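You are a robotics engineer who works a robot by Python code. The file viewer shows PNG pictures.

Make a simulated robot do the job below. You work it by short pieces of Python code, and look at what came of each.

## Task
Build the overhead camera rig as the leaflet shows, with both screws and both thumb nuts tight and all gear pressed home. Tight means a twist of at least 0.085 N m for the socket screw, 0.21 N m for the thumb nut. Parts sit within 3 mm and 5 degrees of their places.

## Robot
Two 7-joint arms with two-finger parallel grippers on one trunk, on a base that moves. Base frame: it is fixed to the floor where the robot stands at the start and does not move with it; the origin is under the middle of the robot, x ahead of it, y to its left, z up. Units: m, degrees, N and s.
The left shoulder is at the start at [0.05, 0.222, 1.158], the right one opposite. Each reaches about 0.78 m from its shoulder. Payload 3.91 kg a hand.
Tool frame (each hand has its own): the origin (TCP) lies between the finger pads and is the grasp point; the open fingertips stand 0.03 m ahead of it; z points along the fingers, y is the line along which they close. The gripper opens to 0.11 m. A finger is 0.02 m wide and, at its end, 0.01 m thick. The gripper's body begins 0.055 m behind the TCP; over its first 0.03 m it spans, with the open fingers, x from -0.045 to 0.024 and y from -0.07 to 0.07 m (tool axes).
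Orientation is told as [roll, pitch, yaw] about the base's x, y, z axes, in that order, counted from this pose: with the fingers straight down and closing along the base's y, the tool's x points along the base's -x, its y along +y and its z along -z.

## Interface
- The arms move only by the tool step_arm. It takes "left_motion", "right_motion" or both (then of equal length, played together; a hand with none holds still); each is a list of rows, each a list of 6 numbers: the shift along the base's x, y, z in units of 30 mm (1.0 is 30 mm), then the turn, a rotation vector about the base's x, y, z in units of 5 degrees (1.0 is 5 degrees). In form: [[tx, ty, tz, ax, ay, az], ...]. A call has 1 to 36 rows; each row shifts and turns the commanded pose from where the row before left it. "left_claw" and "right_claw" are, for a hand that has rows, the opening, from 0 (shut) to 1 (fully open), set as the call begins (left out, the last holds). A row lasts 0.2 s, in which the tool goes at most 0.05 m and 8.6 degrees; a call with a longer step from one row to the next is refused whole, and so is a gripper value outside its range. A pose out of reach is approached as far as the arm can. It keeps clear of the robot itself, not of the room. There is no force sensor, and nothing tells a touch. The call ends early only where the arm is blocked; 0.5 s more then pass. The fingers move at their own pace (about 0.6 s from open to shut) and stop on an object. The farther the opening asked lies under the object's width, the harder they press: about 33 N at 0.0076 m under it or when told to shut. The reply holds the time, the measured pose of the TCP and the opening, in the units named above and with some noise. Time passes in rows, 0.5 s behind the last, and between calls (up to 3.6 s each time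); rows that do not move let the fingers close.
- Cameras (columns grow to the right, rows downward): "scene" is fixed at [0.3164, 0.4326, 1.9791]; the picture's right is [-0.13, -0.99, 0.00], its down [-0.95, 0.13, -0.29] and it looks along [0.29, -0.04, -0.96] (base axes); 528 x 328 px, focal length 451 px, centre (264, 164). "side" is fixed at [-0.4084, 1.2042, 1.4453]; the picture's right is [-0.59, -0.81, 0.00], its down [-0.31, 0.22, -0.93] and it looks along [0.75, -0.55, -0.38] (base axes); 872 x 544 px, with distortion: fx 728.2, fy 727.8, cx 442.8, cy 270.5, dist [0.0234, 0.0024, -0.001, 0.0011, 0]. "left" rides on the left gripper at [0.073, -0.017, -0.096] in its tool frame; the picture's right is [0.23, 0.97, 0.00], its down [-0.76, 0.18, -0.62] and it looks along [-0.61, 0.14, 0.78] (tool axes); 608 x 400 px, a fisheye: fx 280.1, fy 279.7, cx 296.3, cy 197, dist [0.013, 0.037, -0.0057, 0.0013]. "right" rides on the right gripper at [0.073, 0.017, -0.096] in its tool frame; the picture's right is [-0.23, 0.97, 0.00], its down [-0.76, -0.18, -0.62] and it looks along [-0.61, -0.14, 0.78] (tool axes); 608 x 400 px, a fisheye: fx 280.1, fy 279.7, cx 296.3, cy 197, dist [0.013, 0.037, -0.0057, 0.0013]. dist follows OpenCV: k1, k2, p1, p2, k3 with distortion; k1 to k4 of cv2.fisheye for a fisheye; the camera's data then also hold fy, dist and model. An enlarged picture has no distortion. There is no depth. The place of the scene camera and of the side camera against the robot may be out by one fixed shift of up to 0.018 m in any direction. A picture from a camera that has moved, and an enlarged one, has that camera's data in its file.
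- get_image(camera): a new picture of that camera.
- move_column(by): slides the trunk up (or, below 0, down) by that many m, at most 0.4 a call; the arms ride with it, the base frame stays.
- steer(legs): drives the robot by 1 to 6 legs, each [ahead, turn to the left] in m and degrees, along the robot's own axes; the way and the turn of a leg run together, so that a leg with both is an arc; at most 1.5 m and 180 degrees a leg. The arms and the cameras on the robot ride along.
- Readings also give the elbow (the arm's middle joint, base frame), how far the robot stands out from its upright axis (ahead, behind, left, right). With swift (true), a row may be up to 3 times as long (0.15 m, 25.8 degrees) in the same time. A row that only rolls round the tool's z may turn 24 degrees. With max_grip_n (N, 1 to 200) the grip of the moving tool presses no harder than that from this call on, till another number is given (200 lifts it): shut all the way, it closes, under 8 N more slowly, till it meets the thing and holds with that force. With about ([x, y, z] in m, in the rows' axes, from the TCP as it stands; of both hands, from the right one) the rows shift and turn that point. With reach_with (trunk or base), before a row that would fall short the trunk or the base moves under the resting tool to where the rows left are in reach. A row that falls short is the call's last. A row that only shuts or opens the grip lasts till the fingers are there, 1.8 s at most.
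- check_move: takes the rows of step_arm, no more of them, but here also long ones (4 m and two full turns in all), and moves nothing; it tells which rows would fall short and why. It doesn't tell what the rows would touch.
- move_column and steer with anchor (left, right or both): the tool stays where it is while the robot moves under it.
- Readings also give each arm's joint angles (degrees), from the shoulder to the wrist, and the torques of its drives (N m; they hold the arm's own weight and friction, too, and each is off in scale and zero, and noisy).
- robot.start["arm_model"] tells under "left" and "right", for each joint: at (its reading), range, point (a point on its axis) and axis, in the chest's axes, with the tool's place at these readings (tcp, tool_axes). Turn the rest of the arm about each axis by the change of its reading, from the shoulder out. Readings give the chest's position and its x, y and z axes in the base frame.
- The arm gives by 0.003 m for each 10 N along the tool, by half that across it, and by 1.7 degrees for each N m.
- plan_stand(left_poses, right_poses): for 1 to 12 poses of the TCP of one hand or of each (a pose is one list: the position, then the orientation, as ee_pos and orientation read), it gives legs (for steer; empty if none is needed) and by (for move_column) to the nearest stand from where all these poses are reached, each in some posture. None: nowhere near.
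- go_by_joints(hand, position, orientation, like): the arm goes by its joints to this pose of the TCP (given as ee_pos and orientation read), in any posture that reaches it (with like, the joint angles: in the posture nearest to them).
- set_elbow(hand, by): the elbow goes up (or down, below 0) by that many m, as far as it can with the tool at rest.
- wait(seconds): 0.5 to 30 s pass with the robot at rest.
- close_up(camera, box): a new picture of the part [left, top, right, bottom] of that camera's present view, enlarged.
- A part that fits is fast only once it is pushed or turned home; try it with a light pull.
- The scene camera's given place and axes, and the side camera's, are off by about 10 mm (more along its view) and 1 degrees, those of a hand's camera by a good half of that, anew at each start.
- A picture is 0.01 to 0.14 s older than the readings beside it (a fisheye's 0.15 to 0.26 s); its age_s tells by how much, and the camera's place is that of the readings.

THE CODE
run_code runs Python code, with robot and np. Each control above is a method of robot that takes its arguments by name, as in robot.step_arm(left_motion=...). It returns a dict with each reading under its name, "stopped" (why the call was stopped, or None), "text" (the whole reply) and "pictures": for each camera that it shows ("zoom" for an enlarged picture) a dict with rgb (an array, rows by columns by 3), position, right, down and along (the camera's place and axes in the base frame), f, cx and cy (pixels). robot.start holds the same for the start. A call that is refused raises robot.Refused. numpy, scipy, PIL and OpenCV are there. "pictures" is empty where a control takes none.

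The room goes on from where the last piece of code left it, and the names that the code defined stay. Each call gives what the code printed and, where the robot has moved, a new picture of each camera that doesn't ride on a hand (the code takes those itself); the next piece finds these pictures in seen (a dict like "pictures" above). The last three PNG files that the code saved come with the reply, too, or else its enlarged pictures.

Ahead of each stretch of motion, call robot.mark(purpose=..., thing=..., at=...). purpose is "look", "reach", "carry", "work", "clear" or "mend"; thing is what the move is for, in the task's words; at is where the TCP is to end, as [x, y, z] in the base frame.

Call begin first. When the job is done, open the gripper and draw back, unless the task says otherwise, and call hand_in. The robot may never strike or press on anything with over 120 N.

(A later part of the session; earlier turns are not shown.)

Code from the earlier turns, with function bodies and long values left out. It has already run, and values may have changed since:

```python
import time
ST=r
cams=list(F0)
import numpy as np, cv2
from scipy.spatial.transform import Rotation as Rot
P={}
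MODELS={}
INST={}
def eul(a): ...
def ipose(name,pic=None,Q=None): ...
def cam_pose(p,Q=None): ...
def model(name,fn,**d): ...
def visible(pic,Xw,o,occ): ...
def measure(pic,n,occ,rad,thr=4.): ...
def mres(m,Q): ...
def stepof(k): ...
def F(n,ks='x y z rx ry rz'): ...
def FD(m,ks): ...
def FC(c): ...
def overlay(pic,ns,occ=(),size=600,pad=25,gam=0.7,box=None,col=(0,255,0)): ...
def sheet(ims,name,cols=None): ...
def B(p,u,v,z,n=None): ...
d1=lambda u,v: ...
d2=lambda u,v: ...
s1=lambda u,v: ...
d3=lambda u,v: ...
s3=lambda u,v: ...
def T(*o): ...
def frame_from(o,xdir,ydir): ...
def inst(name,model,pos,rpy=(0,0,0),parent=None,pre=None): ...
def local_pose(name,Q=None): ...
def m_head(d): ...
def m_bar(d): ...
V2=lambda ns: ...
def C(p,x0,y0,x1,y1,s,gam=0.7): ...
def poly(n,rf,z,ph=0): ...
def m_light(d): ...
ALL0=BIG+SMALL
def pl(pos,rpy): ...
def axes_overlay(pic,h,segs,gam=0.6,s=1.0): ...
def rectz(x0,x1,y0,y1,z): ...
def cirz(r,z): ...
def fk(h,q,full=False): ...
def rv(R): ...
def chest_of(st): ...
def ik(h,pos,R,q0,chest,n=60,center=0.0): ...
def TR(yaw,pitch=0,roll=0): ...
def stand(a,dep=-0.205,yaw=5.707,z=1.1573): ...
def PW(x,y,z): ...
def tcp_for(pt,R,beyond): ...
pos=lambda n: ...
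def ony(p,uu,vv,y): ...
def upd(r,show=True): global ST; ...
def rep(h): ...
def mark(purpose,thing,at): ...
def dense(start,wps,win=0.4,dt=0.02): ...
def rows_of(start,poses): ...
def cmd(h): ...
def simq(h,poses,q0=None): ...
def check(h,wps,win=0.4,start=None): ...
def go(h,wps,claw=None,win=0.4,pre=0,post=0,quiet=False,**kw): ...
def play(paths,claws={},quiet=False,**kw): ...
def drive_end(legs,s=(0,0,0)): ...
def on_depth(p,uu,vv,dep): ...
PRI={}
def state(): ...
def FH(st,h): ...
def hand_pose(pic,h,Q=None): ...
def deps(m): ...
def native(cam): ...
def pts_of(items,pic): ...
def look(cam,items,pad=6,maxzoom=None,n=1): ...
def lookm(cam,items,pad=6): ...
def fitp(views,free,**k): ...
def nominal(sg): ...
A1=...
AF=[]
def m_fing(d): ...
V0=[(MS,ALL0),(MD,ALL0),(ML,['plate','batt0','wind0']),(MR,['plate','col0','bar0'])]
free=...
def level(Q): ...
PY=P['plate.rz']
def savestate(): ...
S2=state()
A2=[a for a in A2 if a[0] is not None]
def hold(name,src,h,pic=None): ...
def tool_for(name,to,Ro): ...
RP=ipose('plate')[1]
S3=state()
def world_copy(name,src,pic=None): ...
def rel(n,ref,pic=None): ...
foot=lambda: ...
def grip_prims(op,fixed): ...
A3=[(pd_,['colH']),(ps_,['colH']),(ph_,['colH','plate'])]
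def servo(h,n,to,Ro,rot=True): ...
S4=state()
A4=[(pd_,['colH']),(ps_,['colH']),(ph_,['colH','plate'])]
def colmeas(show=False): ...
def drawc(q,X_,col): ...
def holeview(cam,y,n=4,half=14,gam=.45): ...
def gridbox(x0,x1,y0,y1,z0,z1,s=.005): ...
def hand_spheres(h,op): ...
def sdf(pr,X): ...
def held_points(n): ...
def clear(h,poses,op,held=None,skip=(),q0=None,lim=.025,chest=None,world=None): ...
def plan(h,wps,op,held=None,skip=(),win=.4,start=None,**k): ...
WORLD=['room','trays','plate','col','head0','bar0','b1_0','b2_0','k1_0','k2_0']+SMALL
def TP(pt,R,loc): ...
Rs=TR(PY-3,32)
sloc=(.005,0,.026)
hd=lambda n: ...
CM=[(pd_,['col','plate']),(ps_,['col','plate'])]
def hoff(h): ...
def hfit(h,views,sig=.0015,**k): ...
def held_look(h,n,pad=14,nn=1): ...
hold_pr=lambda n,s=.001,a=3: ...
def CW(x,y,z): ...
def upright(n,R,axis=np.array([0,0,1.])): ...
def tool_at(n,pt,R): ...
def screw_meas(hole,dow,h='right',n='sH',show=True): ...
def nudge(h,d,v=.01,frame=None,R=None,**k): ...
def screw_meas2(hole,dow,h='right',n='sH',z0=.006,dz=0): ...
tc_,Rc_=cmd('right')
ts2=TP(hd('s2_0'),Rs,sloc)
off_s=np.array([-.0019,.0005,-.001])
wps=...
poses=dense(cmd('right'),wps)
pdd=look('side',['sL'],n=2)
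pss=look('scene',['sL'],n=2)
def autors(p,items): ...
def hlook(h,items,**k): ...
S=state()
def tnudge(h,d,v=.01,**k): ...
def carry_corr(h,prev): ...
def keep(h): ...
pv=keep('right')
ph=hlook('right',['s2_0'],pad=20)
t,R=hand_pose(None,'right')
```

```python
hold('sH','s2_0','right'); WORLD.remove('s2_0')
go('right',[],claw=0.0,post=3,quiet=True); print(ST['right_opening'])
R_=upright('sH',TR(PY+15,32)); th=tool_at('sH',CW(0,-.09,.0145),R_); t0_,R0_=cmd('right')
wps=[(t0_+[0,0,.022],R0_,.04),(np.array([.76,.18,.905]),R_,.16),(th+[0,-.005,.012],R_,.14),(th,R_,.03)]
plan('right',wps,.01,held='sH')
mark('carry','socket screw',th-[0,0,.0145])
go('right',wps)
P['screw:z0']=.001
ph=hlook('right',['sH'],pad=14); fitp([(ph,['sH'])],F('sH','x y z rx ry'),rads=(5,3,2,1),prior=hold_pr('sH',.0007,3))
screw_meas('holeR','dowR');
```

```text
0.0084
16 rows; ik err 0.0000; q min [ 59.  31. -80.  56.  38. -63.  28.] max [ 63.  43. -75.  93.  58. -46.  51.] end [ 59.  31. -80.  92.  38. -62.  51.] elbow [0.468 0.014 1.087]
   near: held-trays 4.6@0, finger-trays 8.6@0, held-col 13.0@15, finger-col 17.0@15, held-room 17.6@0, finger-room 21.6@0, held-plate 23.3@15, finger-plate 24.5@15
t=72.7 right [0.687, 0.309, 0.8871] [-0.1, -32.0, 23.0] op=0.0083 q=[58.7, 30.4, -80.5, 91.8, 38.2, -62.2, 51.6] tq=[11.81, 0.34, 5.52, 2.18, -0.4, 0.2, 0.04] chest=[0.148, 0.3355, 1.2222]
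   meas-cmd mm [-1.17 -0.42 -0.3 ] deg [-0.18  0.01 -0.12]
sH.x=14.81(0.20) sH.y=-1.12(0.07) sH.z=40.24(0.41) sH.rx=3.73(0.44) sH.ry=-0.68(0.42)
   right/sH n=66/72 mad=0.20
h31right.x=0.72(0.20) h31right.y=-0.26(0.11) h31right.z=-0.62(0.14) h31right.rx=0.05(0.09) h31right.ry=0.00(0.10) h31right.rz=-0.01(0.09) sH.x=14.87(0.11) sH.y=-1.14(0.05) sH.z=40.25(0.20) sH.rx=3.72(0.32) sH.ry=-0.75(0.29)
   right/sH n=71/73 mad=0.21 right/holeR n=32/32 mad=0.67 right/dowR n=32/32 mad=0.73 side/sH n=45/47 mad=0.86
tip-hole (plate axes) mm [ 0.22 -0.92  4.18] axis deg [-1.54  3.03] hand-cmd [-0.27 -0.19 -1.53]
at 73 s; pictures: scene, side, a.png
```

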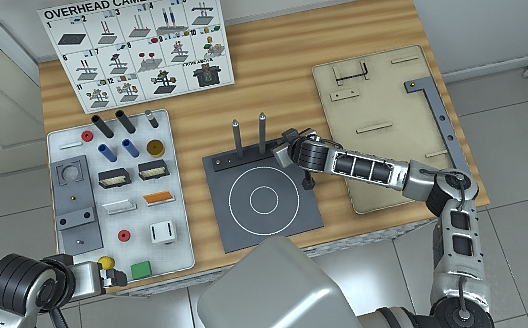

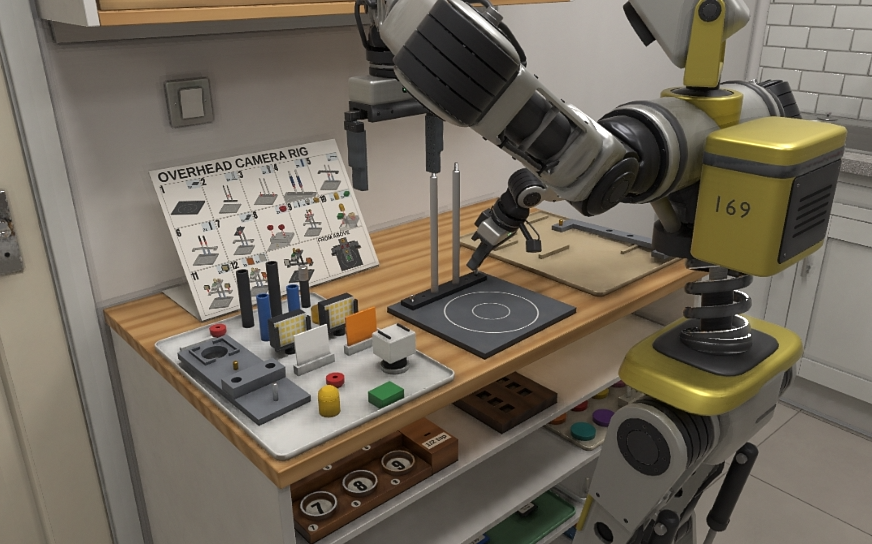

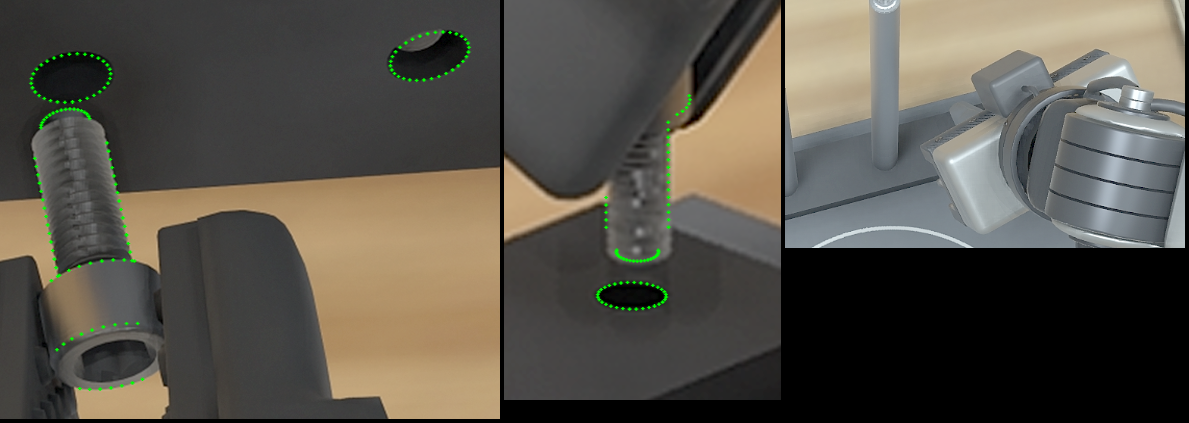

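```python
def servo_axis(h,n,to,axis=np.array([0,0,1.])):
    t,R=ipose(n); a=R[:,2]; c=np.cross(a,axis); dR=Rot.from_rotvec(c).as_matrix()
    return servo(h,n,to,dR@R)
t1,R1=servo_axis('right','sH',ipose('holeR')[0]+[0,0,.0005])
pv=keep('right'); go('right',[(t1,R1,.012,10)]); carry_corr('right',pv)
screw_meas('holeR','dowR',show=False);
```

```text
t=73.8 right [0.6878, 0.3072, 0.8827] [4.0, -31.2, 20.7] op=0.0083 q=[57.9, 31.3, -79.3, 90.7, 41.6, -59.3, 49.8] tq=[11.93, 1.17, 5.71, 2.59, -0.15, 0.39, -0.05] chest=[0.1481, 0.3355, 1.2222]
   meas-cmd mm [-1.45 -1.06 -1.13] deg [-0.02  0.11 -0.26]
tip-hole (plate axes) mm [-0.98 -0.24 -0.21] axis deg [ 0.2  -0.06] hand-cmd [-1.17 -0.68 -2.26]
at 74 s; pictures: scene, side, a.png
```

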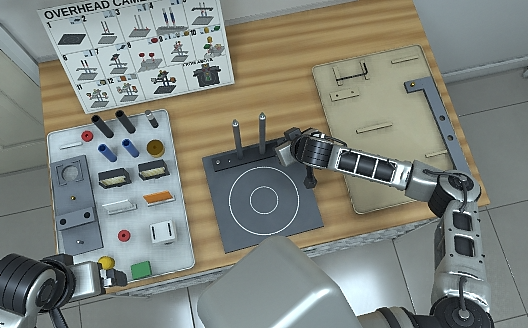

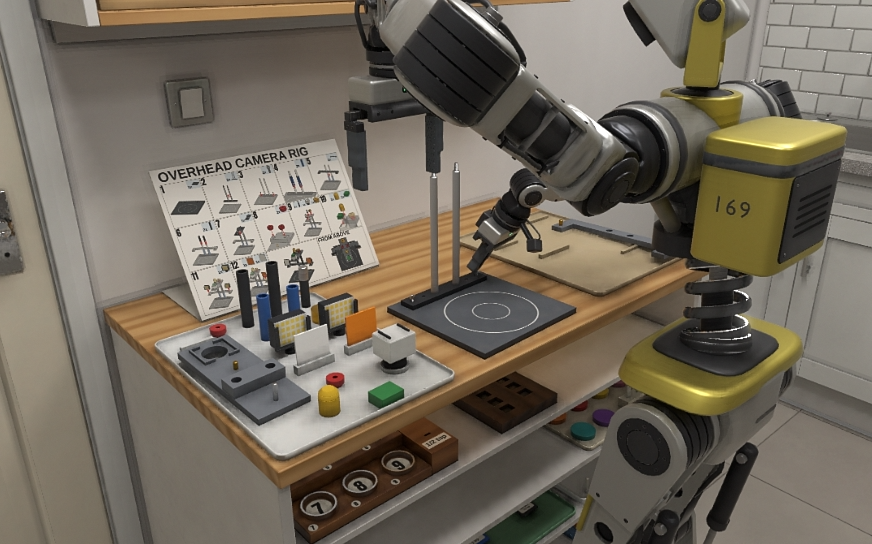

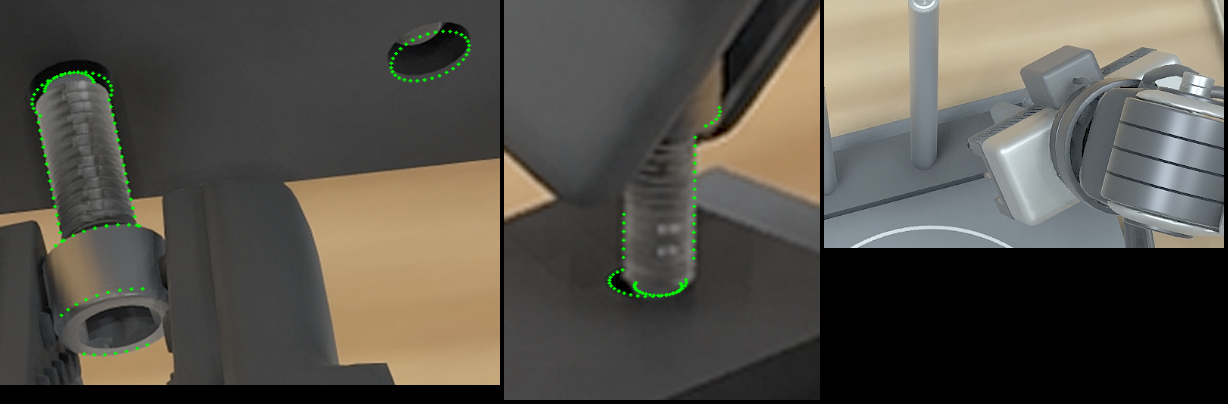

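```python
s_=open('lib1.py').read(); a=s_.index('def measure'); b=s_.index('def mres'); m=s_[a:b]
m=m.replace("def measure(pic,n,occ,rad,thr=4.):","def measure(pic,n,occ,rad,thr=4.):\n    search=0\n    if rad<0: search=-rad; rad=max(2.5,1.2*pic.get('rs',1))")
m=m.replace("    im=pic['_f']; s=","""    if search:
        if '_g' not in pic:
            b_=cv2.GaussianBlur(pic['_f'],(0,0),max(.6,.4*pic.get('rs',1))); pic['_g']=(cv2.Sobel(b_,cv2.CV_32F,1,0)/8,cv2.Sobel(b_,cv2.CV_32F,0,1)/8)
        gx,gy=pic['_g']; st_=max(1.,pic.get('rs',1)/2.); gr=np.arange(-search,search+.1,st_); DX,DY=[a_.ravel() for a_ in np.meshgrid(gr,gr)]
        ii=idx[K[idx]==0][::max(1,len(idx)//120)]
        if len(ii):
            U=np.clip((uv[ii,0][None]+DX[:,None]).astype(int),0,w-1); Vv=np.clip((uv[ii,1][None]+DY[:,None]).astype(int),0,h-1)
            gn=np.linalg.norm(gx[Vv,U]*nn[ii,0][None,:,None]+gy[Vv,U]*nn[ii,1][None,:,None],axis=2); gt=np.linalg.norm(gx[Vv,U]*t2[ii,0][None,:,None]+gy[Vv,U]*t2[ii,1][None,:,None],axis=2)
            sc_=np.tanh(np.maximum(gn-gt,0)/5).mean(1)*np.exp(-.12*(DX**2+DY**2)/search**2); k_=np.argmax(sc_); uv=uv+[DX[k_],DY[k_]]
    im=pic['_f']; s=""").replace("m=rad+4","m=rad+4")
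open('lib6.py','w').write(m); exec(m)
s_=s_[s_.index('def fit('):s_.index('def F(n')].replace("c=max(0.7,rad/4.)","c=max(0.7,abs(rad)/4.) if rad>0 else 30."); open('lib6.py','a').write(s_); exec(s_)
def screw_meas(hole,dow,h='right',n='sH',z0=.001,show=False):
    S=state(); X_=ipose(hole)[0]; P['screw:z0']=z0
    ph=hlook(h,[n,hole,dow],pad=10); pdd=look('side',[n,hole],n=3)
    fitp([(ph,[n])],F(n,'x y z rx ry'),rads=(2,1),prior=hold_pr(n,.0002,.4),verbose=False)
    fitp([(ph,[hole,dow]),(pdd,[n])],FH(S,h),rads=(-8,2,1.5),prior={k:(0,.002) for k in FH(S,h)[:3]},occ=[n],verbose=show)
    t,R=ipose(n); print('tip-hole (plate axes) mm',np.round((t-X_)@RP*1000,2),'axis deg',np.round(np.degrees(R[:,2]@RP)[:2],2),'hand-cmd',np.round(hoff(h)*1000,2))
    sheet([overlay(ph,[n,hole,dow],size=500,pad=30),overlay(pdd,[n,hole],size=400,pad=25)],'a.png')
screw_meas('holeR','dowR',show=True)
```

```text
h32right.x=-0.13(0.12) h32right.y=0.12(0.09) h32right.z=-0.36(0.09) h32right.rx=-0.03(0.09) h32right.ry=0.00(0.10) h32right.rz=0.01(0.10)
   right/holeR n=21/21 mad=1.91 right/dowR n=31/32 mad=0.85 side/sH n=41/51 mad=0.76
tip-hole (plate axes) mm [-0.99 -0.3   0.53] axis deg [0.21 0.06] hand-cmd [-1.11 -0.67 -1.51]
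at 74 s; pictures: a.png
```

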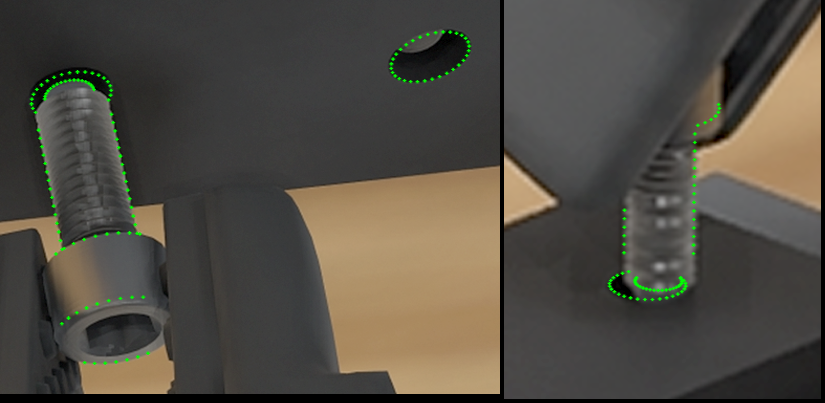

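```python
pv=keep('right'); nudge('right',(1.3,.3,-.5),v=.006,quiet=True); nudge('right',(.2,0,-2.2),v=.006); carry_corr('right',pv)
screw_meas('holeR','dowR',z0=.006)
```

```text
t=75.8 right [0.6899, 0.3074, 0.8801] [4.0, -31.2, 20.9] op=0.0083 q=[58.8, 31.2, -80.6, 90.1, 42.1, -58.5, 50.3] tq=[11.97, 1.18, 5.26, 2.25, -0.31, 0.38, -0.02] chest=[0.1487, 0.3348, 1.2214]
   meas-cmd mm [-0.79 -1.36 -1.03] deg [-0.02  0.11 -0.06]
tip-hole (plate axes) mm [ 0.37  0.28 -1.93] axis deg [ 0.24 -0.02] hand-cmd [-1.21 -0.44 -1.29]
at 76 s; pictures: scene, side, a.png
```

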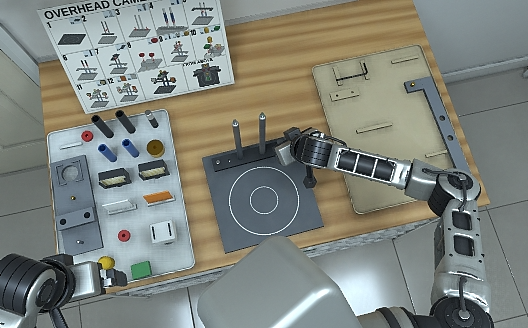

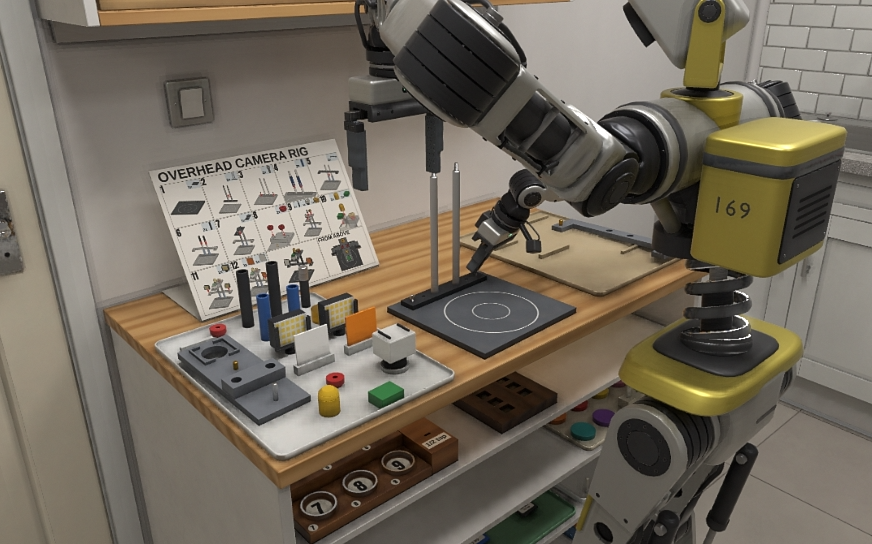

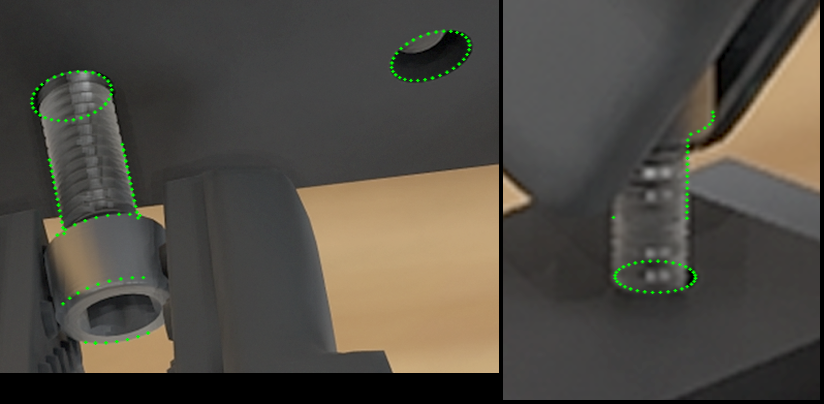

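```python
t,R=hand_pose(None,'right'); clear('right',[(t-[0,0,.0075],R)],.0085)
pv=keep('right'); nudge('right',(-.2,-.3,-7.3),v=.008); carry_corr('right',pv)
screw_meas('holeR','dowR',z0=.0115)
```

```text
1 rows; ik err 0.0000; q min [ 58.  31. -81.  89.  41. -58.  50.] max [ 58.  31. -81.  89.  41. -58.  50.] end [ 58.  31. -81.  89.  41. -58.  50.] elbow [0.465 0.012 1.084]
   near: finger-col 1.0@0, finger-plate 11.3@0, body-col 23.6@0, finger-room 24.1@0
t=77.6 right [0.6901, 0.3079, 0.8725] [4.1, -31.4, 20.8] op=0.0083 q=[58.0, 30.9, -80.8, 89.2, 41.4, -57.4, 50.2] tq=[10.92, 1.49, 4.97, 2.03, -0.13, 0.12, -0.05] chest=[0.1486, 0.3349, 1.2214]
   meas-cmd mm [-0.44 -0.54 -1.33] deg [ 0.13 -0.04 -0.11]
tip-hole (plate axes) mm [-0.29 -0.26 -9.87] axis deg [-0.24 -0.18] hand-cmd [-1.55 -0.72 -1.67]
at 78 s; pictures: scene, side, a.png
```

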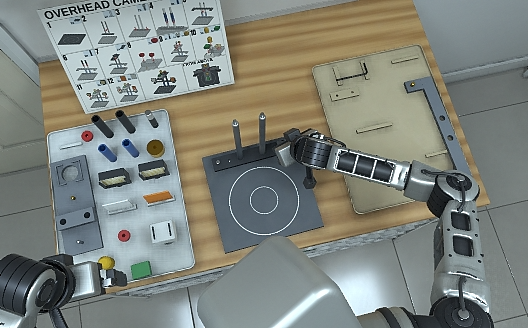

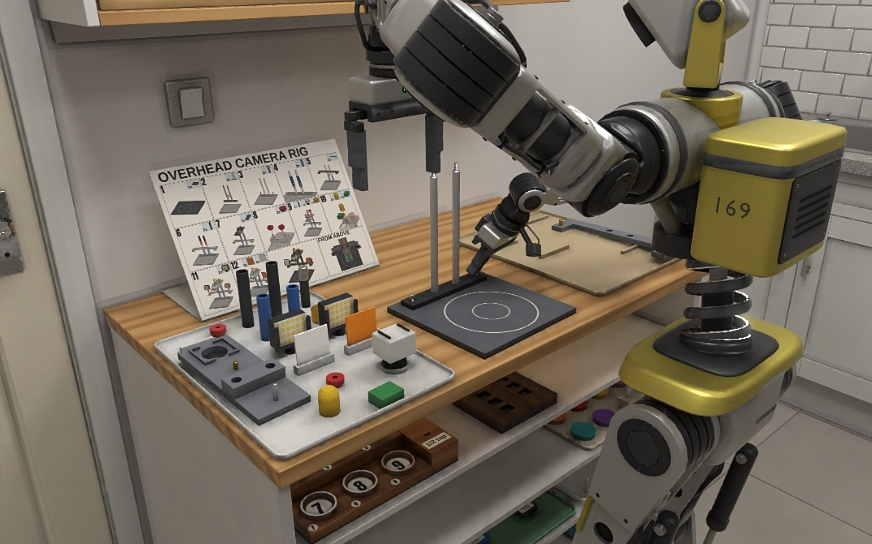

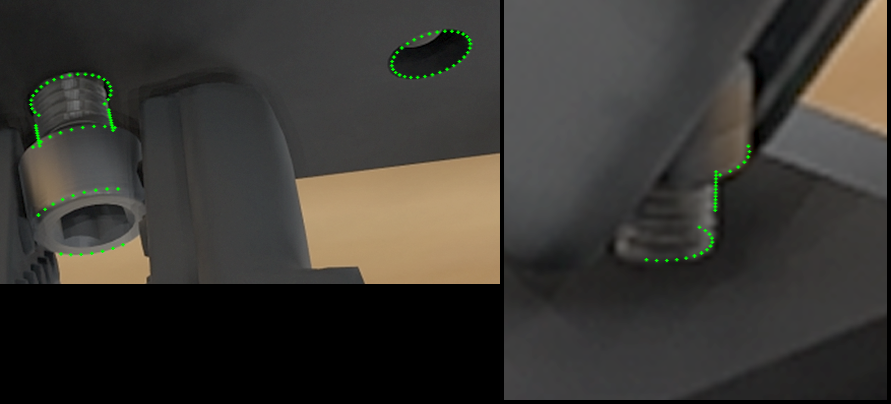

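```python
world_copy('sR','sH'); WORLD.append('sR')
def screw_pose(side,phi,htip,tilt=1.0):
    """upright hand over a screw; phi: turn from facing straight out; htip: fingertips over the foot"""
    R=RP@eul((tilt*(-side),0,0))@TR(-90*side+phi)
    tip=PW(.1,.09*side,.0103+htip); return tip-R[:,2]*.03,R
q=ST['right_joint angles']
for phi in(55,52,48,0,-48,-52,-55):
    print(phi,end=' '); clear('right',[screw_pose(-1,phi,.0015)],.018,q0=q,skip=('plate','room'))
tc_,Rc_=cmd('right'); tS,RS=screw_pose(-1,50,.0045)
def tipat(pt,R): return (np.array(pt)-R[:,2]*.03,R)
wps=[(tc_+[0,-.001,.013],Rc_,.05),tipat(PW(.1,-.095,.03),TR(PY+65,22)),tipat(PW(.1,-.095,.028),TR(PY+110,3)),(tS+[0,0,.011],RS),(tS,RS,.03)]
plan('right',wps,.02,skip=('plate','room')); check('right',wps)
```

```text
55 1 rows; ik err 0.0000; q min [  75.   13.  -97.   57.   84.  -73. -101.] max [  75.   13.  -97.   57.   84.  -73. -101.] end [  75.   13.  -97.   57.   84.  -73. -101.] elbow [0.511 0.103 1.144]
   near: finger-col 1.2@0, body-col 3.8@0, finger-sR 4.1@0, wrist-col 10.8@0
52 1 rows; ik err 0.0000; q min [ 75.  13. -97.  57.  84. -73. -98.] max [ 75.  13. -97.  57.  84. -73. -98.] end [ 75.  13. -97.  57.  84. -73. -98.] elbow [0.511 0.103 1.144]
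   near: finger-col 1.2@0, finger-sR 4.1@0, body-col 6.6@0, wrist-col 10.8@0, box-col 24.5@0
48 1 rows; ik err 0.0000; q min [ 75.  13. -96.  57.  84. -73. -94.] max [ 75.  13. -96.  57.  84. -73. -94.] end [ 75.  13. -96.  57.  84. -73. -94.] elbow [0.511 0.103 1.143]
   near: finger-col 1.2@0, finger-sR 4.1@0, body-col 9.6@0, wrist-col 10.8@0, box-col 21.7@0
0 1 rows; ik err 0.0000; q min [ 73.  14. -92.  57.  80. -75. -47.] max [ 73.  14. -92.  57.  80. -75. -47.] end [ 73.  14. -92.  57.  80. -75. -47.] elbow [0.508 0.102 1.134]
   near: finger-col 1.2@0, finger-sR 4.1@0, box-col 8.5@0, wrist-col 10.8@0
-48 1 rows; ik err 0.0000; q min [ 70.  13. -86.  57.  75. -78.   1.] max [ 70.  13. -86.  57.  75. -78.   1.] end [ 70.  13. -86.  57.  75. -78.   1.] elbow [0.504 0.102 1.123]
   near: finger-col 1.2@0, finger-sR 4.0@0, body-col 10.1@0, wrist-col 10.8@0, box-col 21.3@0
-52 1 rows; ik err 0.0000; q min [ 70.  13. -86.  57.  74. -78.   5.] max [ 70.  13. -86.  57.  74. -78.   5.] end [ 70.  13. -86.  57.  74. -78.   5.] elbow [0.504 0.102 1.122]
   near: finger-col 1.2@0, finger-sR 4.0@0, body-col 7.0@0, wrist-col 10.8@0, box-col 24.1@0
-55 1 rows; ik err 0.0000; q min [ 70.  13. -85.  57.  74. -79.   8.] max [ 70.  13. -85.  57.  74. -79.   8.] end [ 70.  13. -85.  57.  74. -79.   8.] elbow [0.504 0.102 1.121]
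   near: finger-col 1.2@0, finger-sR 4.0@0, body-col 4.4@0, wrist-col 10.8@0
22 rows; ik err 0.0000; q min [ 58.  14. -94.  57.  42. -76. -96.] max [ 75.  33. -81.  90.  84. -54.  50.] end [ 74.  14. -94.  57.  82. -75. -96.] elbow [0.51  0.101 1.14 ]
   near: finger-col 4.2@21, finger-sR 4.7@0, body-col 8.0@20, wrist-col 10.8@21, box-col 12.2@15
22 rows; every row is in reach
    0 [ 58.  31. -81.  89.  42. -58.  50.] err 0.0000 elbow [0.466 0.011 1.085]
    4 [ 64.  33. -83.  87.  59. -54.  22.] err 0.0000 elbow [0.473 0.003 1.107]
    8 [ 68.  30. -85.  75.  81. -59. -23.] err 0.0000 elbow [0.485 0.018 1.122]
    12 [ 72.  21. -89.  64.  84. -71. -53.] err 0.0000 elbow [0.504 0.064 1.136]
    16 [ 75.  15. -93.  59.  83. -76. -81.] err 0.0000 elbow [0.511 0.095 1.144]
    20 [ 74.  14. -94.  58.  82. -75. -96.] err 0.0000 elbow [0.51  0.101 1.141]
    21 [ 74.  14. -94.  57.  82. -75. -96.] err 0.0000 elbow [0.51  0.101 1.14 ]
at 78 s; pictures: scene, side
```

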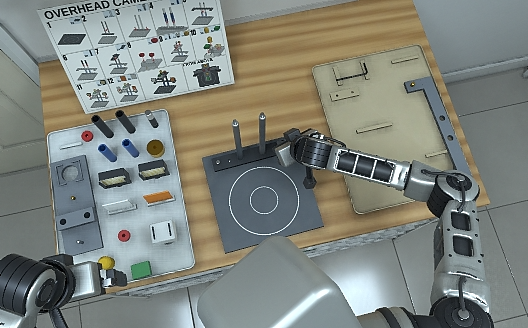

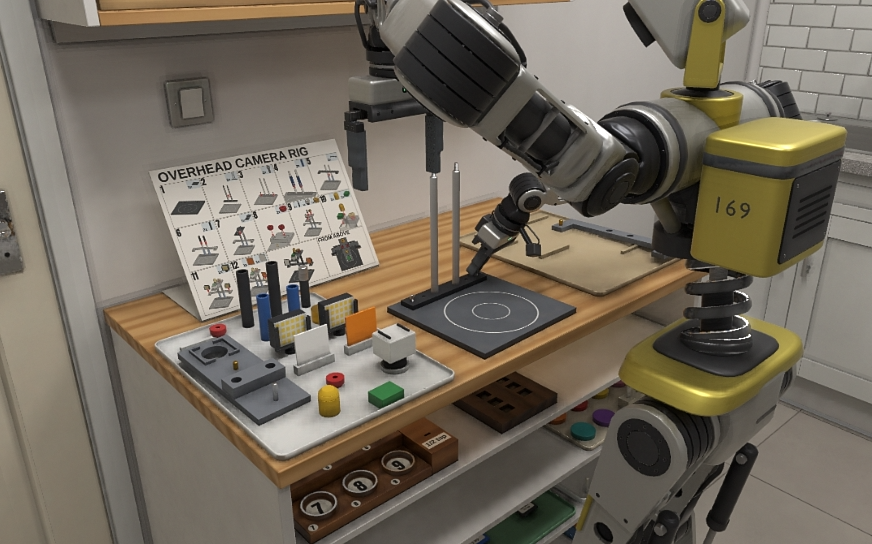

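```python
off=np.array([-.0012,-.0004,-.0015])
wps=[(tc_+[0,-.001,.013],Rc_,.05),tipat(PW(.1,-.095,.03),TR(PY+65,22)),tipat(PW(.1,-.095,.028),TR(PY+110,3)),(tS-off+[0,0,.011],RS),(tS-off,RS,.03)]
mark('reach','socket screw',tS)
go('right',wps,claw=.02,pre=1)
P['screw:z0']=.0115
S=state()
pdd=look('side',['sR',CW(0,-.105,0),CW(0,-.05,0.03)],n=2); ph=hlook('right',['sR',CW(.018,-.105,.01),CW(-.018,-.105,0)],pad=14)
sheet([overlay(ph,['sR','col'],size=600,pad=10),overlay(pdd,['sR'],size=500,pad=60),S['native']['right']['rgb']],'a.png')
```

```text
t=82.7 right [0.6973, 0.312, 0.8737] [-0.7, -0.5, 148.0] op=0.0204 q=[73.5, 13.7, -92.8, 57.2, 80.5, -75.1, -96.5] tq=[14.69, -0.47, 4.46, 0.49, -0.02, -0.04, 0.04] chest=[0.1487, 0.3361, 1.2217]
   meas-cmd mm [ 0.09  0.1  -1.96] deg [-0.13 -0.09 -0.07]
at 83 s; pictures: scene, side, a.png
```

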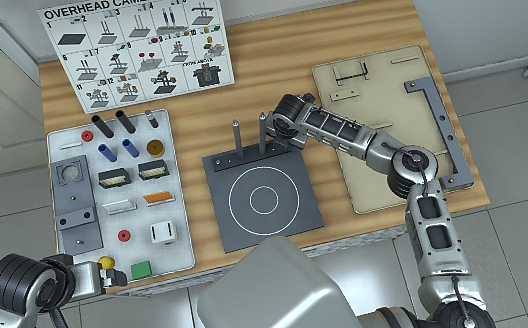

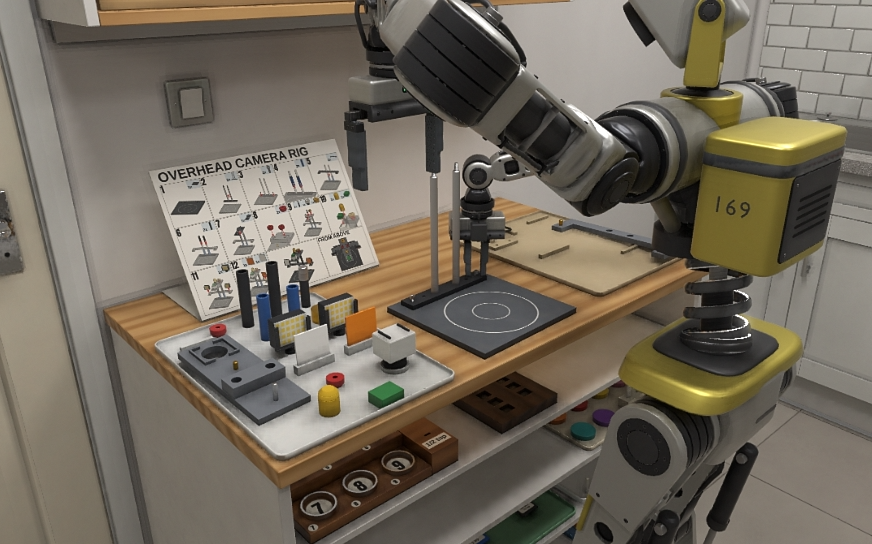

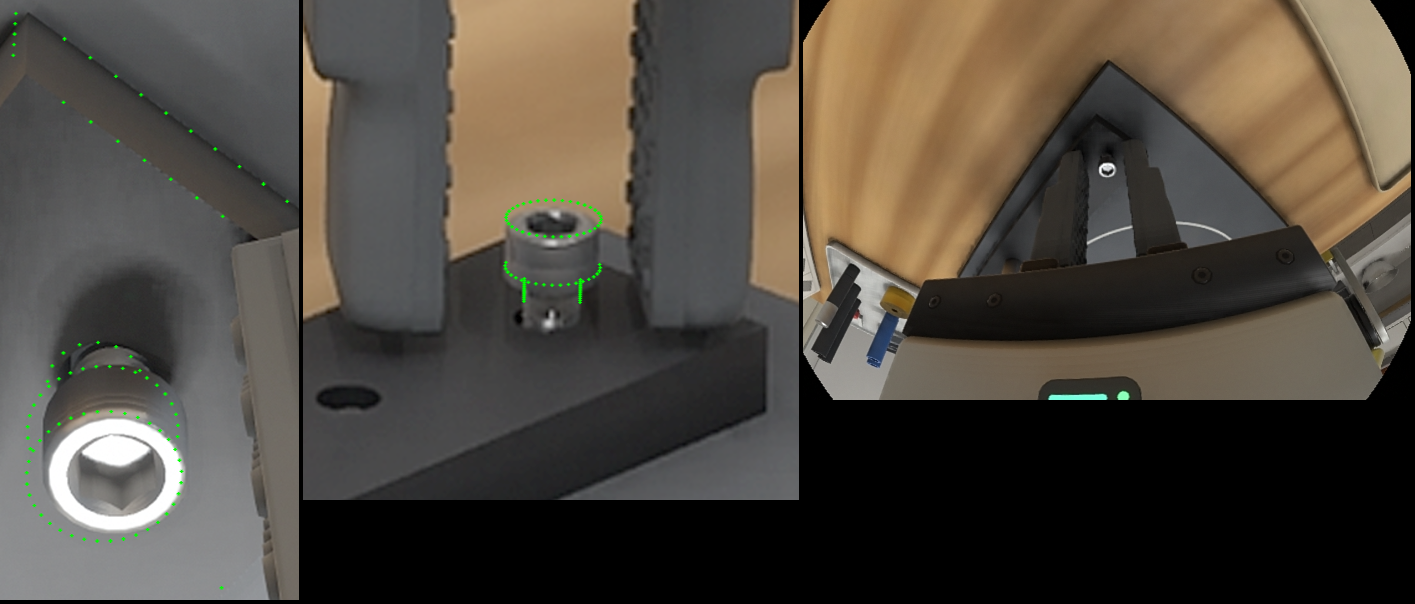

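```python
model('shead',lambda d:[('circ',0,0,.022,.00445),('cyl',0,0,.005,.016,.0215,'')],)
model('screwS',lambda d:[('cyl',0,0,.005,.016,.0215,'bs',6),('circ',0,0,.0215,.005)])
def setmodel(n,m): INST[n]['model']=m
def up_inst(n,m): t=ipose(n)[0]; inst(n,m,t)
up_inst('sR','screwS'); up_inst('sL','screwS')
pw=hlook('right',[PW(.13,-.13,0),PW(0,-.13,0),PW(.13,-.03,0),PW(.03,0,0)],pad=4)
fitp([(pdd,['sR'])],F('sR','x y z'),rads=(-6,3,2),prior={'sR.x':(PW(.1,-.09,0)[0],.0002),'sR.y':(PW(.1,-.09,0)[1],.0002)}); print(rel('sR','plate'))
inst('sRh','shead',(0,0,0),parent='sR')
hfit('right',[(pw,['plate','col']),(ph,['col','sRh'])],rads=(-6,3,2,1.5),occ=['col','sR'])
t,R=hand_pose(None,'right'); print('head centre in tool',(ipose('sR')[0]+[0,0,.019]-t)@R*1000,'tip over foot',((t+R[:,2]*.03)[2]-CW(0,-.09,.01)[2])*1000)
sheet([overlay(pw,['plate','col','sRh'],size=600,occ=['sR']),overlay(ph,['sRh','col'],size=500,pad=10),overlay(pdd,['sR'],size=300,pad=20)],'a.png')
```

```text
sR.x=695.97(0.16) sR.y=312.05(0.14) sR.z=828.81(0.11)
   side/sR n=63/70 mad=0.38
(array([100.0347, -89.9714,  -0.5553]), array([ 0.    ,  0.    , -8.0675]))
h36right.x=1.69(0.13) h36right.y=-0.29(0.12) h36right.z=1.73(0.28) h36right.rx=0.03(0.09) h36right.ry=-0.04(0.08) h36right.rz=0.01(0.07)
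   right/plate n=15/29 mad=1.08 right/col n=31/44 mad=0.19 right/col n=21/29 mad=0.15 right/sRh n=36/36 mad=0.36
hand-cmd [ 1.17 -0.77 -0.44]
head centre in tool [-2.2925  0.8208 27.4293] tip over foot 5.5391303943918
at 83 s; pictures: a.png
```

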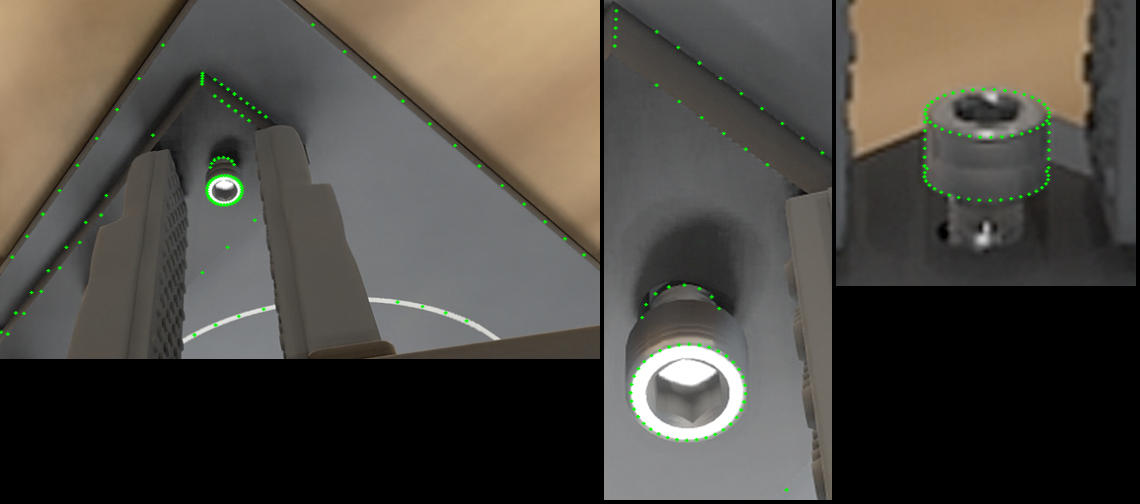

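```python
def m_fside(d):
    pr=[]
    for s in(1,-1):
        a=s*(d.op/2+.0002)
        pr+=[('line',(x,a,.028),(x,a,-.02),12) for x in(.0095,-.0095)]+[('line',(x,a+s*.001,.0297),(x,a+s*.007,.0297),6) for x in(.0095,-.0095)]+[('line',(-.008,a,.0298),(.008,a,.0298),6)]
    return pr
model('fside',m_fside,op=.0204); inst('fsR','fside',(0,0,0),parent='right'); inst('fsL','fside',(0,0,0),parent='left')
pf=look('side',['fsR'],n=2); pf['nogrip']=True
sheet([overlay(pf,['fsR'],size=700,pad=40)],'a.png')
```

```text
at 83 s; pictures: a.png
```

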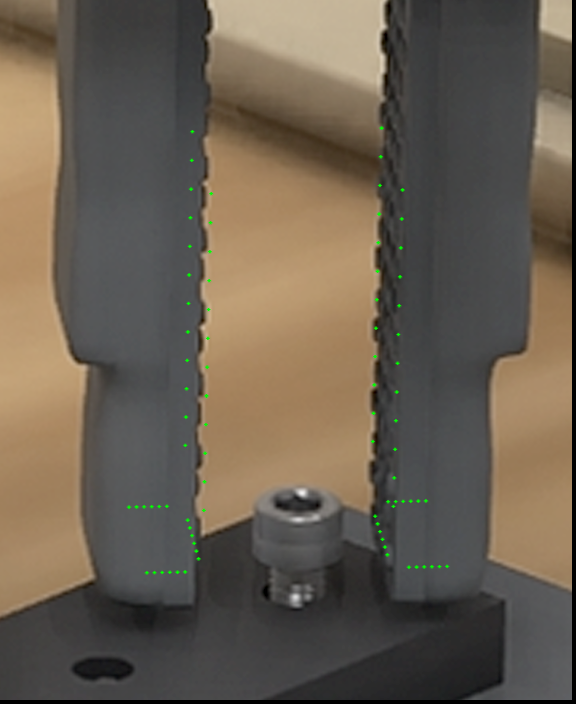

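```python
def finger_inst(h,st):
    op=st[h+'_opening']; n='fs%s%d'%(h,st['sid'])
    def fn(d,op=op):
        pr=[]
        for s in(1,-1):
            a,b=sorted((s*(op/2+.0006),s*(op/2+.0075))); pr.append(('box',-.0097,.0097,a,b,-.03,.0299,'t',6))
        return pr
    MODELS[n]=fn; inst(n,n,(0,0,0),parent=h); return n
S36=state(); fn36=finger_inst('right',S36); fn3=finger_inst('right',S3)
o_,R_c=cam_pose(pw); d_=(ipose('sR')[0]+[0,0,.02]-o_); d_/=np.linalg.norm(d_)
for k,v in zip(FH(S36,'right')[:3],d_*.0035): P[k]+=v
pf3=dict(A3[0][0]); pf3['nogrip']=True; pf3['occ']=['colH']
pf.pop('rs',None)
fitp([(pf,[fn36])],FH(S36,'right')[:3],rads=(-10,3),prior={k:(P[k],.002) for k in FH(S36,'right')[:3]})
sheet([overlay(pf,[fn36],size=500,pad=40),overlay(pf3,[fn3],occ=['colH'],size=600,pad=40)],'a.png')
```

```text
h36right.x=0.33(1.43) h36right.y=1.09(1.17) h36right.z=-1.06(0.79)
   side/fsright36 n=19/24 mad=0.33
at 83 s; pictures: a.png
```

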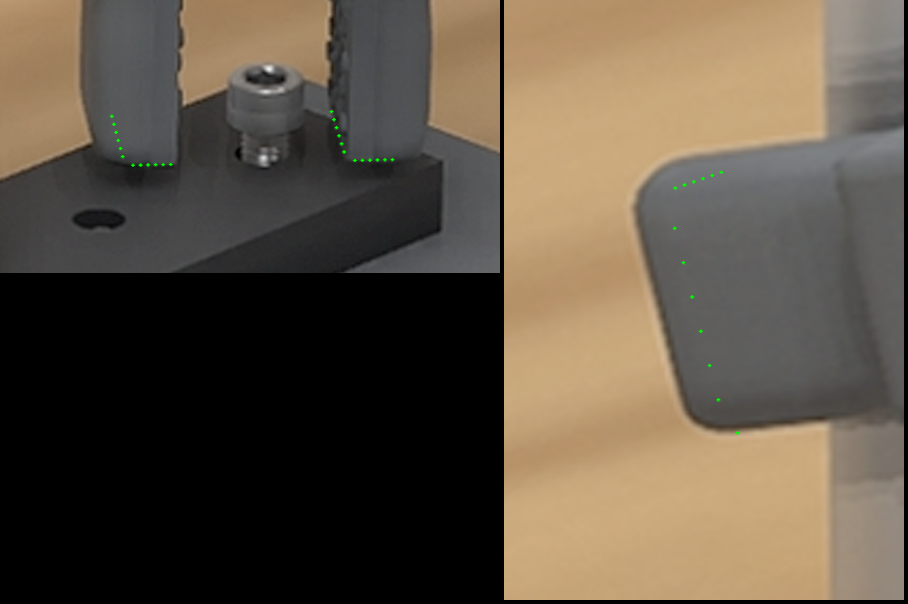

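```python
savestate()
def finger_inst(h,st):
    op=st[h+'_opening']; n='fs%s%d'%(h,st['sid'])
    def fn(d,op=op):
        return [('line',(x,s*(op/2+.001),.0299),(x,s*(op/2+.005),.0299),8) for s in(1,-1) for x in(.0097,-.0097)]+[('box',-.0097,.0097,a,b,-.03,.0299,'') for a,b in((op/2+.0006,op/2+.009),(-op/2-.009,-op/2-.0006))]
    MODELS[n]=fn; inst(n,n,(0,0,0),parent=h); return n
finger_inst('right',S36)
P['screw:z0']=.0085
pw2=look('right',[PW(.13,-.13,0),PW(.09,-.13,0),PW(.13,-.09,0)],pad=6); autors(pw2,[PW(.13,-.13,0)])
MODELS['plate']=lambda d:[('box',-d.L,d.L,-d.L,d.L,-d.T,0,'t',40),('ring',d.cx,0,d.zr,d.r1,90),('ring',d.cx,0,d.zr,d.r2,36),('circ',d.px,d.hy,0,d.hr,16),('circ',d.px,-d.hy,0,d.hr,16),('cyl',d.px,d.py,.0025,0,d.ph,'s',4),('cyl',d.px,-d.py,.0025,0,d.ph,'s',4)]
for p in(pw,ph,pw2): p['occ']=['col','sR']
for p,_ in CM: p['occ']=['col']
for p,_ in V0+A1+A2: p['occ']=ALL0
for p,_ in A3+A4: p['occ']=['plate','colH']
PRI['fing:dy']=(.0006,.0003)
CAL=V0+A1+AF+A2+A3+A4+CM+[(pw,['plate','col']),(ph,['col','sRh']),(pw2,['plate']),(pf,[fn36]),(pdd,['sR'])]
for k,v in zip(F('colH'),(.08348,-.00009,.04971,.11,-.07,-.03)): P[k]=v
free2=free+FH(S2,'right')+FH(S3,'right')+FH(S4,'right')+FH(S36,'right')+F('colH')+F('col')+['sR.z','sR.x','sR.y']
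def level2(Q):
    t,R=ipose('plate',None,Q); d=(ipose('sR',None,Q)[0]-t)@R; tc,Rc=ipose('col',None,Q)
    return level(Q)+[(d[0]-.1)/.0002,(d[1]+.09)/.0002]
pri={k:(0,.0012) for s in(S3,S4) for k in FH(s,'right')[:3]}
t0=time.time(); ms=fitp(CAL,free2,rads=(4,3,2),extra=level2,prior=pri,verbose=False); print(time.time()-t0)
show=lambda ks:print(' '.join('%s=%.2f'%(k,P[k]*(1000 if stepof(k)<1e-4 else 1)) for k in ks))
for c in cams: show(FC(c))
for s in(S2,S3,S4,S36): show(FH(s,'right'))
show(F('plate')+FD('fing','dy w tp')); print(rel('col','plate'),rel('sR','plate')[0])
print(' '.join('%s/%s %.2f'%(m['pic']['cam'],m['n'],np.median(np.abs(mres(m,P)))) for m in ms[-22:]))
t,R=hand_pose(None,'right'); print('head centre in tool',(ipose('sR')[0]+[0,0,.019]-t)@R*1000,'tip over foot',((t+R[:,2]*.03)[2]-CW(0,-.09,.01)[2])*1000,hoff('right'))
sheet([overlay(pf,[fn36],size=500,pad=40),overlay(pw2,['plate','col'],size=500,occ=['sR']),overlay(ph,['sRh','col'],size=500,pad=10)],'a.png')
```

```text
18.578867435455322
cam.scene.0=13.67 cam.scene.1=6.89 cam.scene.2=3.50 cam.scene.3=-0.06 cam.scene.4=0.11 cam.scene.5=-0.39
cam.side.0=5.51 cam.side.1=-0.46 cam.side.2=5.93 cam.side.3=-0.51 cam.side.4=-0.33 cam.side.5=0.15
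cam.left.0=-1.17 cam.left.1=0.09 cam.left.2=-6.77 cam.left.3=0.40 cam.left.4=0.29 cam.left.5=-0.13
cam.right.0=-3.53 cam.right.1=-0.67 cam.right.2=-2.47 cam.right.3=0.13 cam.right.4=0.22 cam.right.5=-0.14
h4right.x=0.47 h4right.y=-0.23 h4right.z=0.31 h4right.rx=-0.00 h4right.ry=0.01 h4right.rz=-0.17
h7right.x=-0.60 h7right.y=0.24 h7right.z=-1.04 h7right.rx=-0.05 h7right.ry=0.04 h7right.rz=0.01
h8right.x=-1.07 h8right.y=0.27 h8right.z=-1.65 h8right.rx=-0.06 h8right.ry=-0.02 h8right.rz=-0.04
h36right.x=-0.18 h36right.y=0.67 h36right.z=-0.30 h36right.rx=0.03 h36right.ry=0.09 h36right.rz=-0.04
plate.x=584.11 plate.y=386.94 plate.z=830.14 plate.rx=0.00 plate.ry=0.00 plate.rz=8.09 fing:dy=0.30 fing:w=9.83 fing:tp=0.09
(array([99.7101,  0.5549,  0.434 ]), array([-0.0008,  0.2005,  0.2285])) [ 99.8294 -89.9136  -0.4953]
right/col0 0.09 right/bar0 0.10 right/plate 0.08 side/colH 0.15 scene/colH 0.18 right/colH 0.10 right/plate 0.34 side/colH 0.09 scene/colH 0.17 right/colH 0.12 right/plate 0.16 side/col 0.16 side/plate 0.11 scene/col 0.26 scene/plate 0.09 right/plate 0.48 right/col 0.37 right/col 0.41 right/sRh 0.88 right/plate 1.48 side/fsright36 0.34 side/sR 0.45
head centre in tool [-0.4548  0.8498 24.5378] tip over foot 2.6128799748543763 [-0.0007  0.0002 -0.0025]
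at 83 s; pictures: a.png
```

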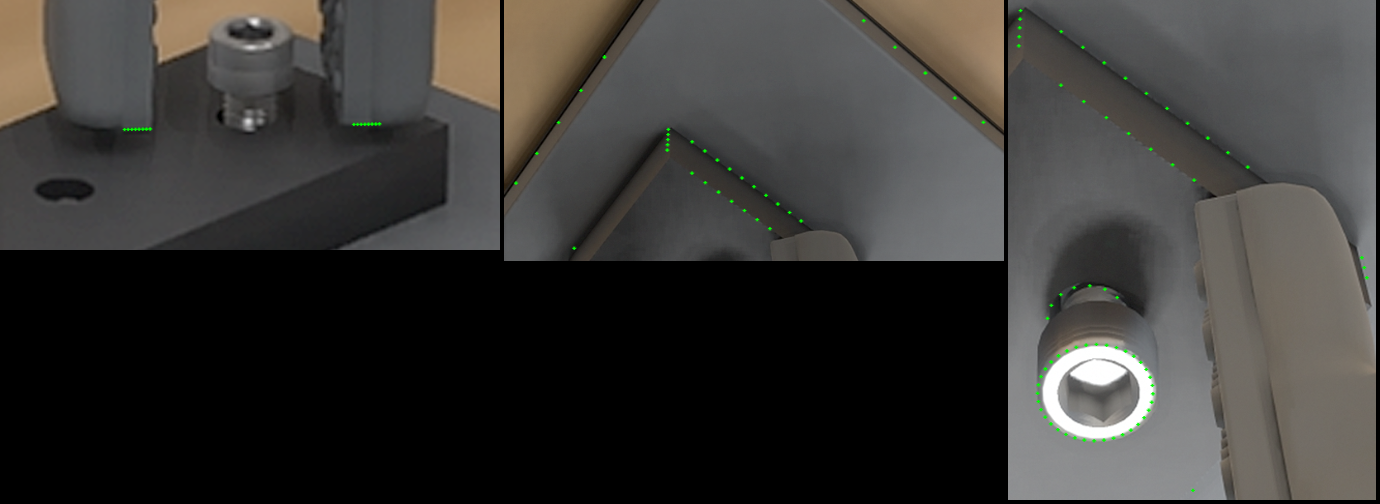

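```python
pd_=lookm('side',['plate']); ps_=lookm('scene',['plate'])
inst('plate_s','plate',[P['plate.'+k] for k in 'xyz'],(0,0,P['plate.rz'])); world_copy('col_s','col')
fitp([(pd_,['plate_s','col_s']),(ps_,['plate_s','col_s'])],F('plate_s','x y z rz')+F('col_s'),rads=(6,3,2)); print(rel('plate_s','plate'),rel('col_s','plate_s'))
sheet([overlay(pw2,['plate','col'],size=900,occ=['sR'],box=[0,0,608,420],gam=.6)],'a.png')
```

```text
plate_s.x=584.06(0.04) plate_s.y=386.97(0.04) plate_s.z=830.14(0.04) plate_s.rz=8.08(0.03) col_s.x=683.04(0.07) col_s.y=401.32(0.06) col_s.z=830.46(0.06) col_s.rx=0.02(0.03) col_s.ry=-0.20(0.15) col_s.rz=0.13(0.05)
   side/plate_s n=233/249 mad=0.09 side/col_s n=143/162 mad=0.13 scene/plate_s n=256/268 mad=0.10 scene/col_s n=144/172 mad=0.19
(array([-0.0465,  0.0365,  0.0049]), array([ 0.    ,  0.    , -0.0096])) (array([100.0124,   0.292 ,   0.3164]), array([-0.0132,  0.0042,  0.3717]))
at 83 s; pictures: a.png
```

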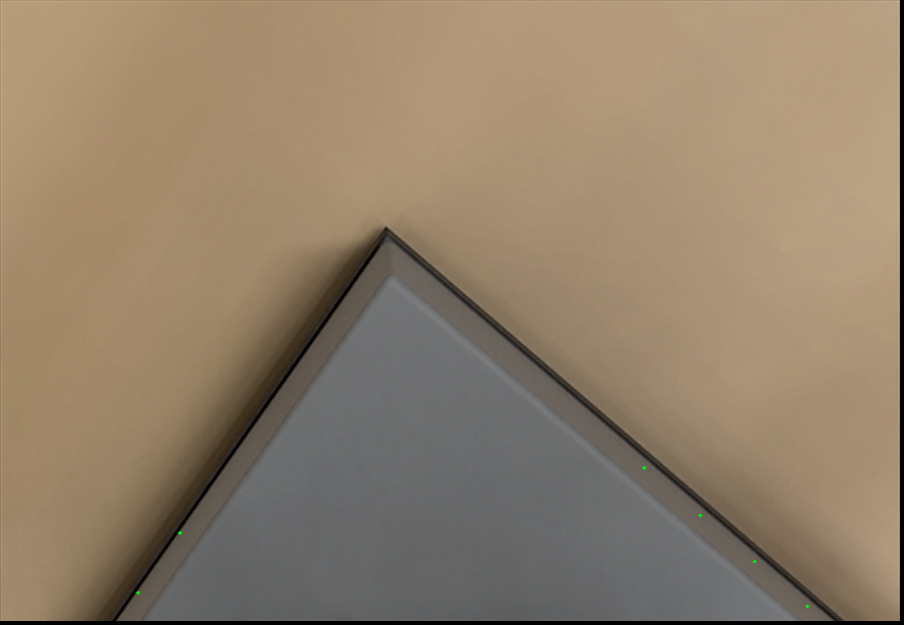

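```python
old_pw=pw; print(pw['age_s'])
r=robot.wait(seconds=.5); upd(r); S=state()
for a,b in zip(FH(S,'right'),FH(S36,'right')): P[a]=P[b]
for k,v in zip(FH(S,'right')[:3],S36['hp']['right'][0]-S['hp']['right'][0]): P[k]+=v
MODELS['plate']=lambda d:[('box',-d.L,d.L,-d.L,d.L,-d.T,0,'',40)]+[('line',a+(0,),b+(0,),40) for a,b in(((-d.L*1.15,-d.L),(d.L*1.15,-d.L)),((d.L,-d.L*1.15),(d.L,d.L*1.15)),((-d.L*1.15,d.L),(d.L*1.15,d.L)),((-d.L,-d.L*1.15),(-d.L,d.L*1.15)))]+[('ring',d.cx,0,d.zr,d.r1,90),('ring',d.cx,0,d.zr,d.r2,36),('circ',d.px,d.hy,0,d.hr,16),('circ',d.px,-d.hy,0,d.hr,16),('cyl',d.px,d.py,.0025,0,d.ph,'s',4),('cyl',d.px,-d.py,.0025,0,d.ph,'s',4)]
pw=hlook('right',[PW(.13,-.13,0),PW(0,-.13,0),PW(.13,-.03,0),PW(.03,0,0)],pad=4); print(pw['age_s'],pw['cx'],old_pw['cx'])
sheet([overlay(old_pw,['plate','col','sRh'],size=750,occ=['sR'],box=[120,130,380,350]),overlay(pw,['plate','col','sRh'],size=750,occ=['sR'],box=[120,130,380,350])],'a.png')
```

```text
0.198
0.21 208.1 210.3
at 83 s; pictures: scene, side, a.png
```

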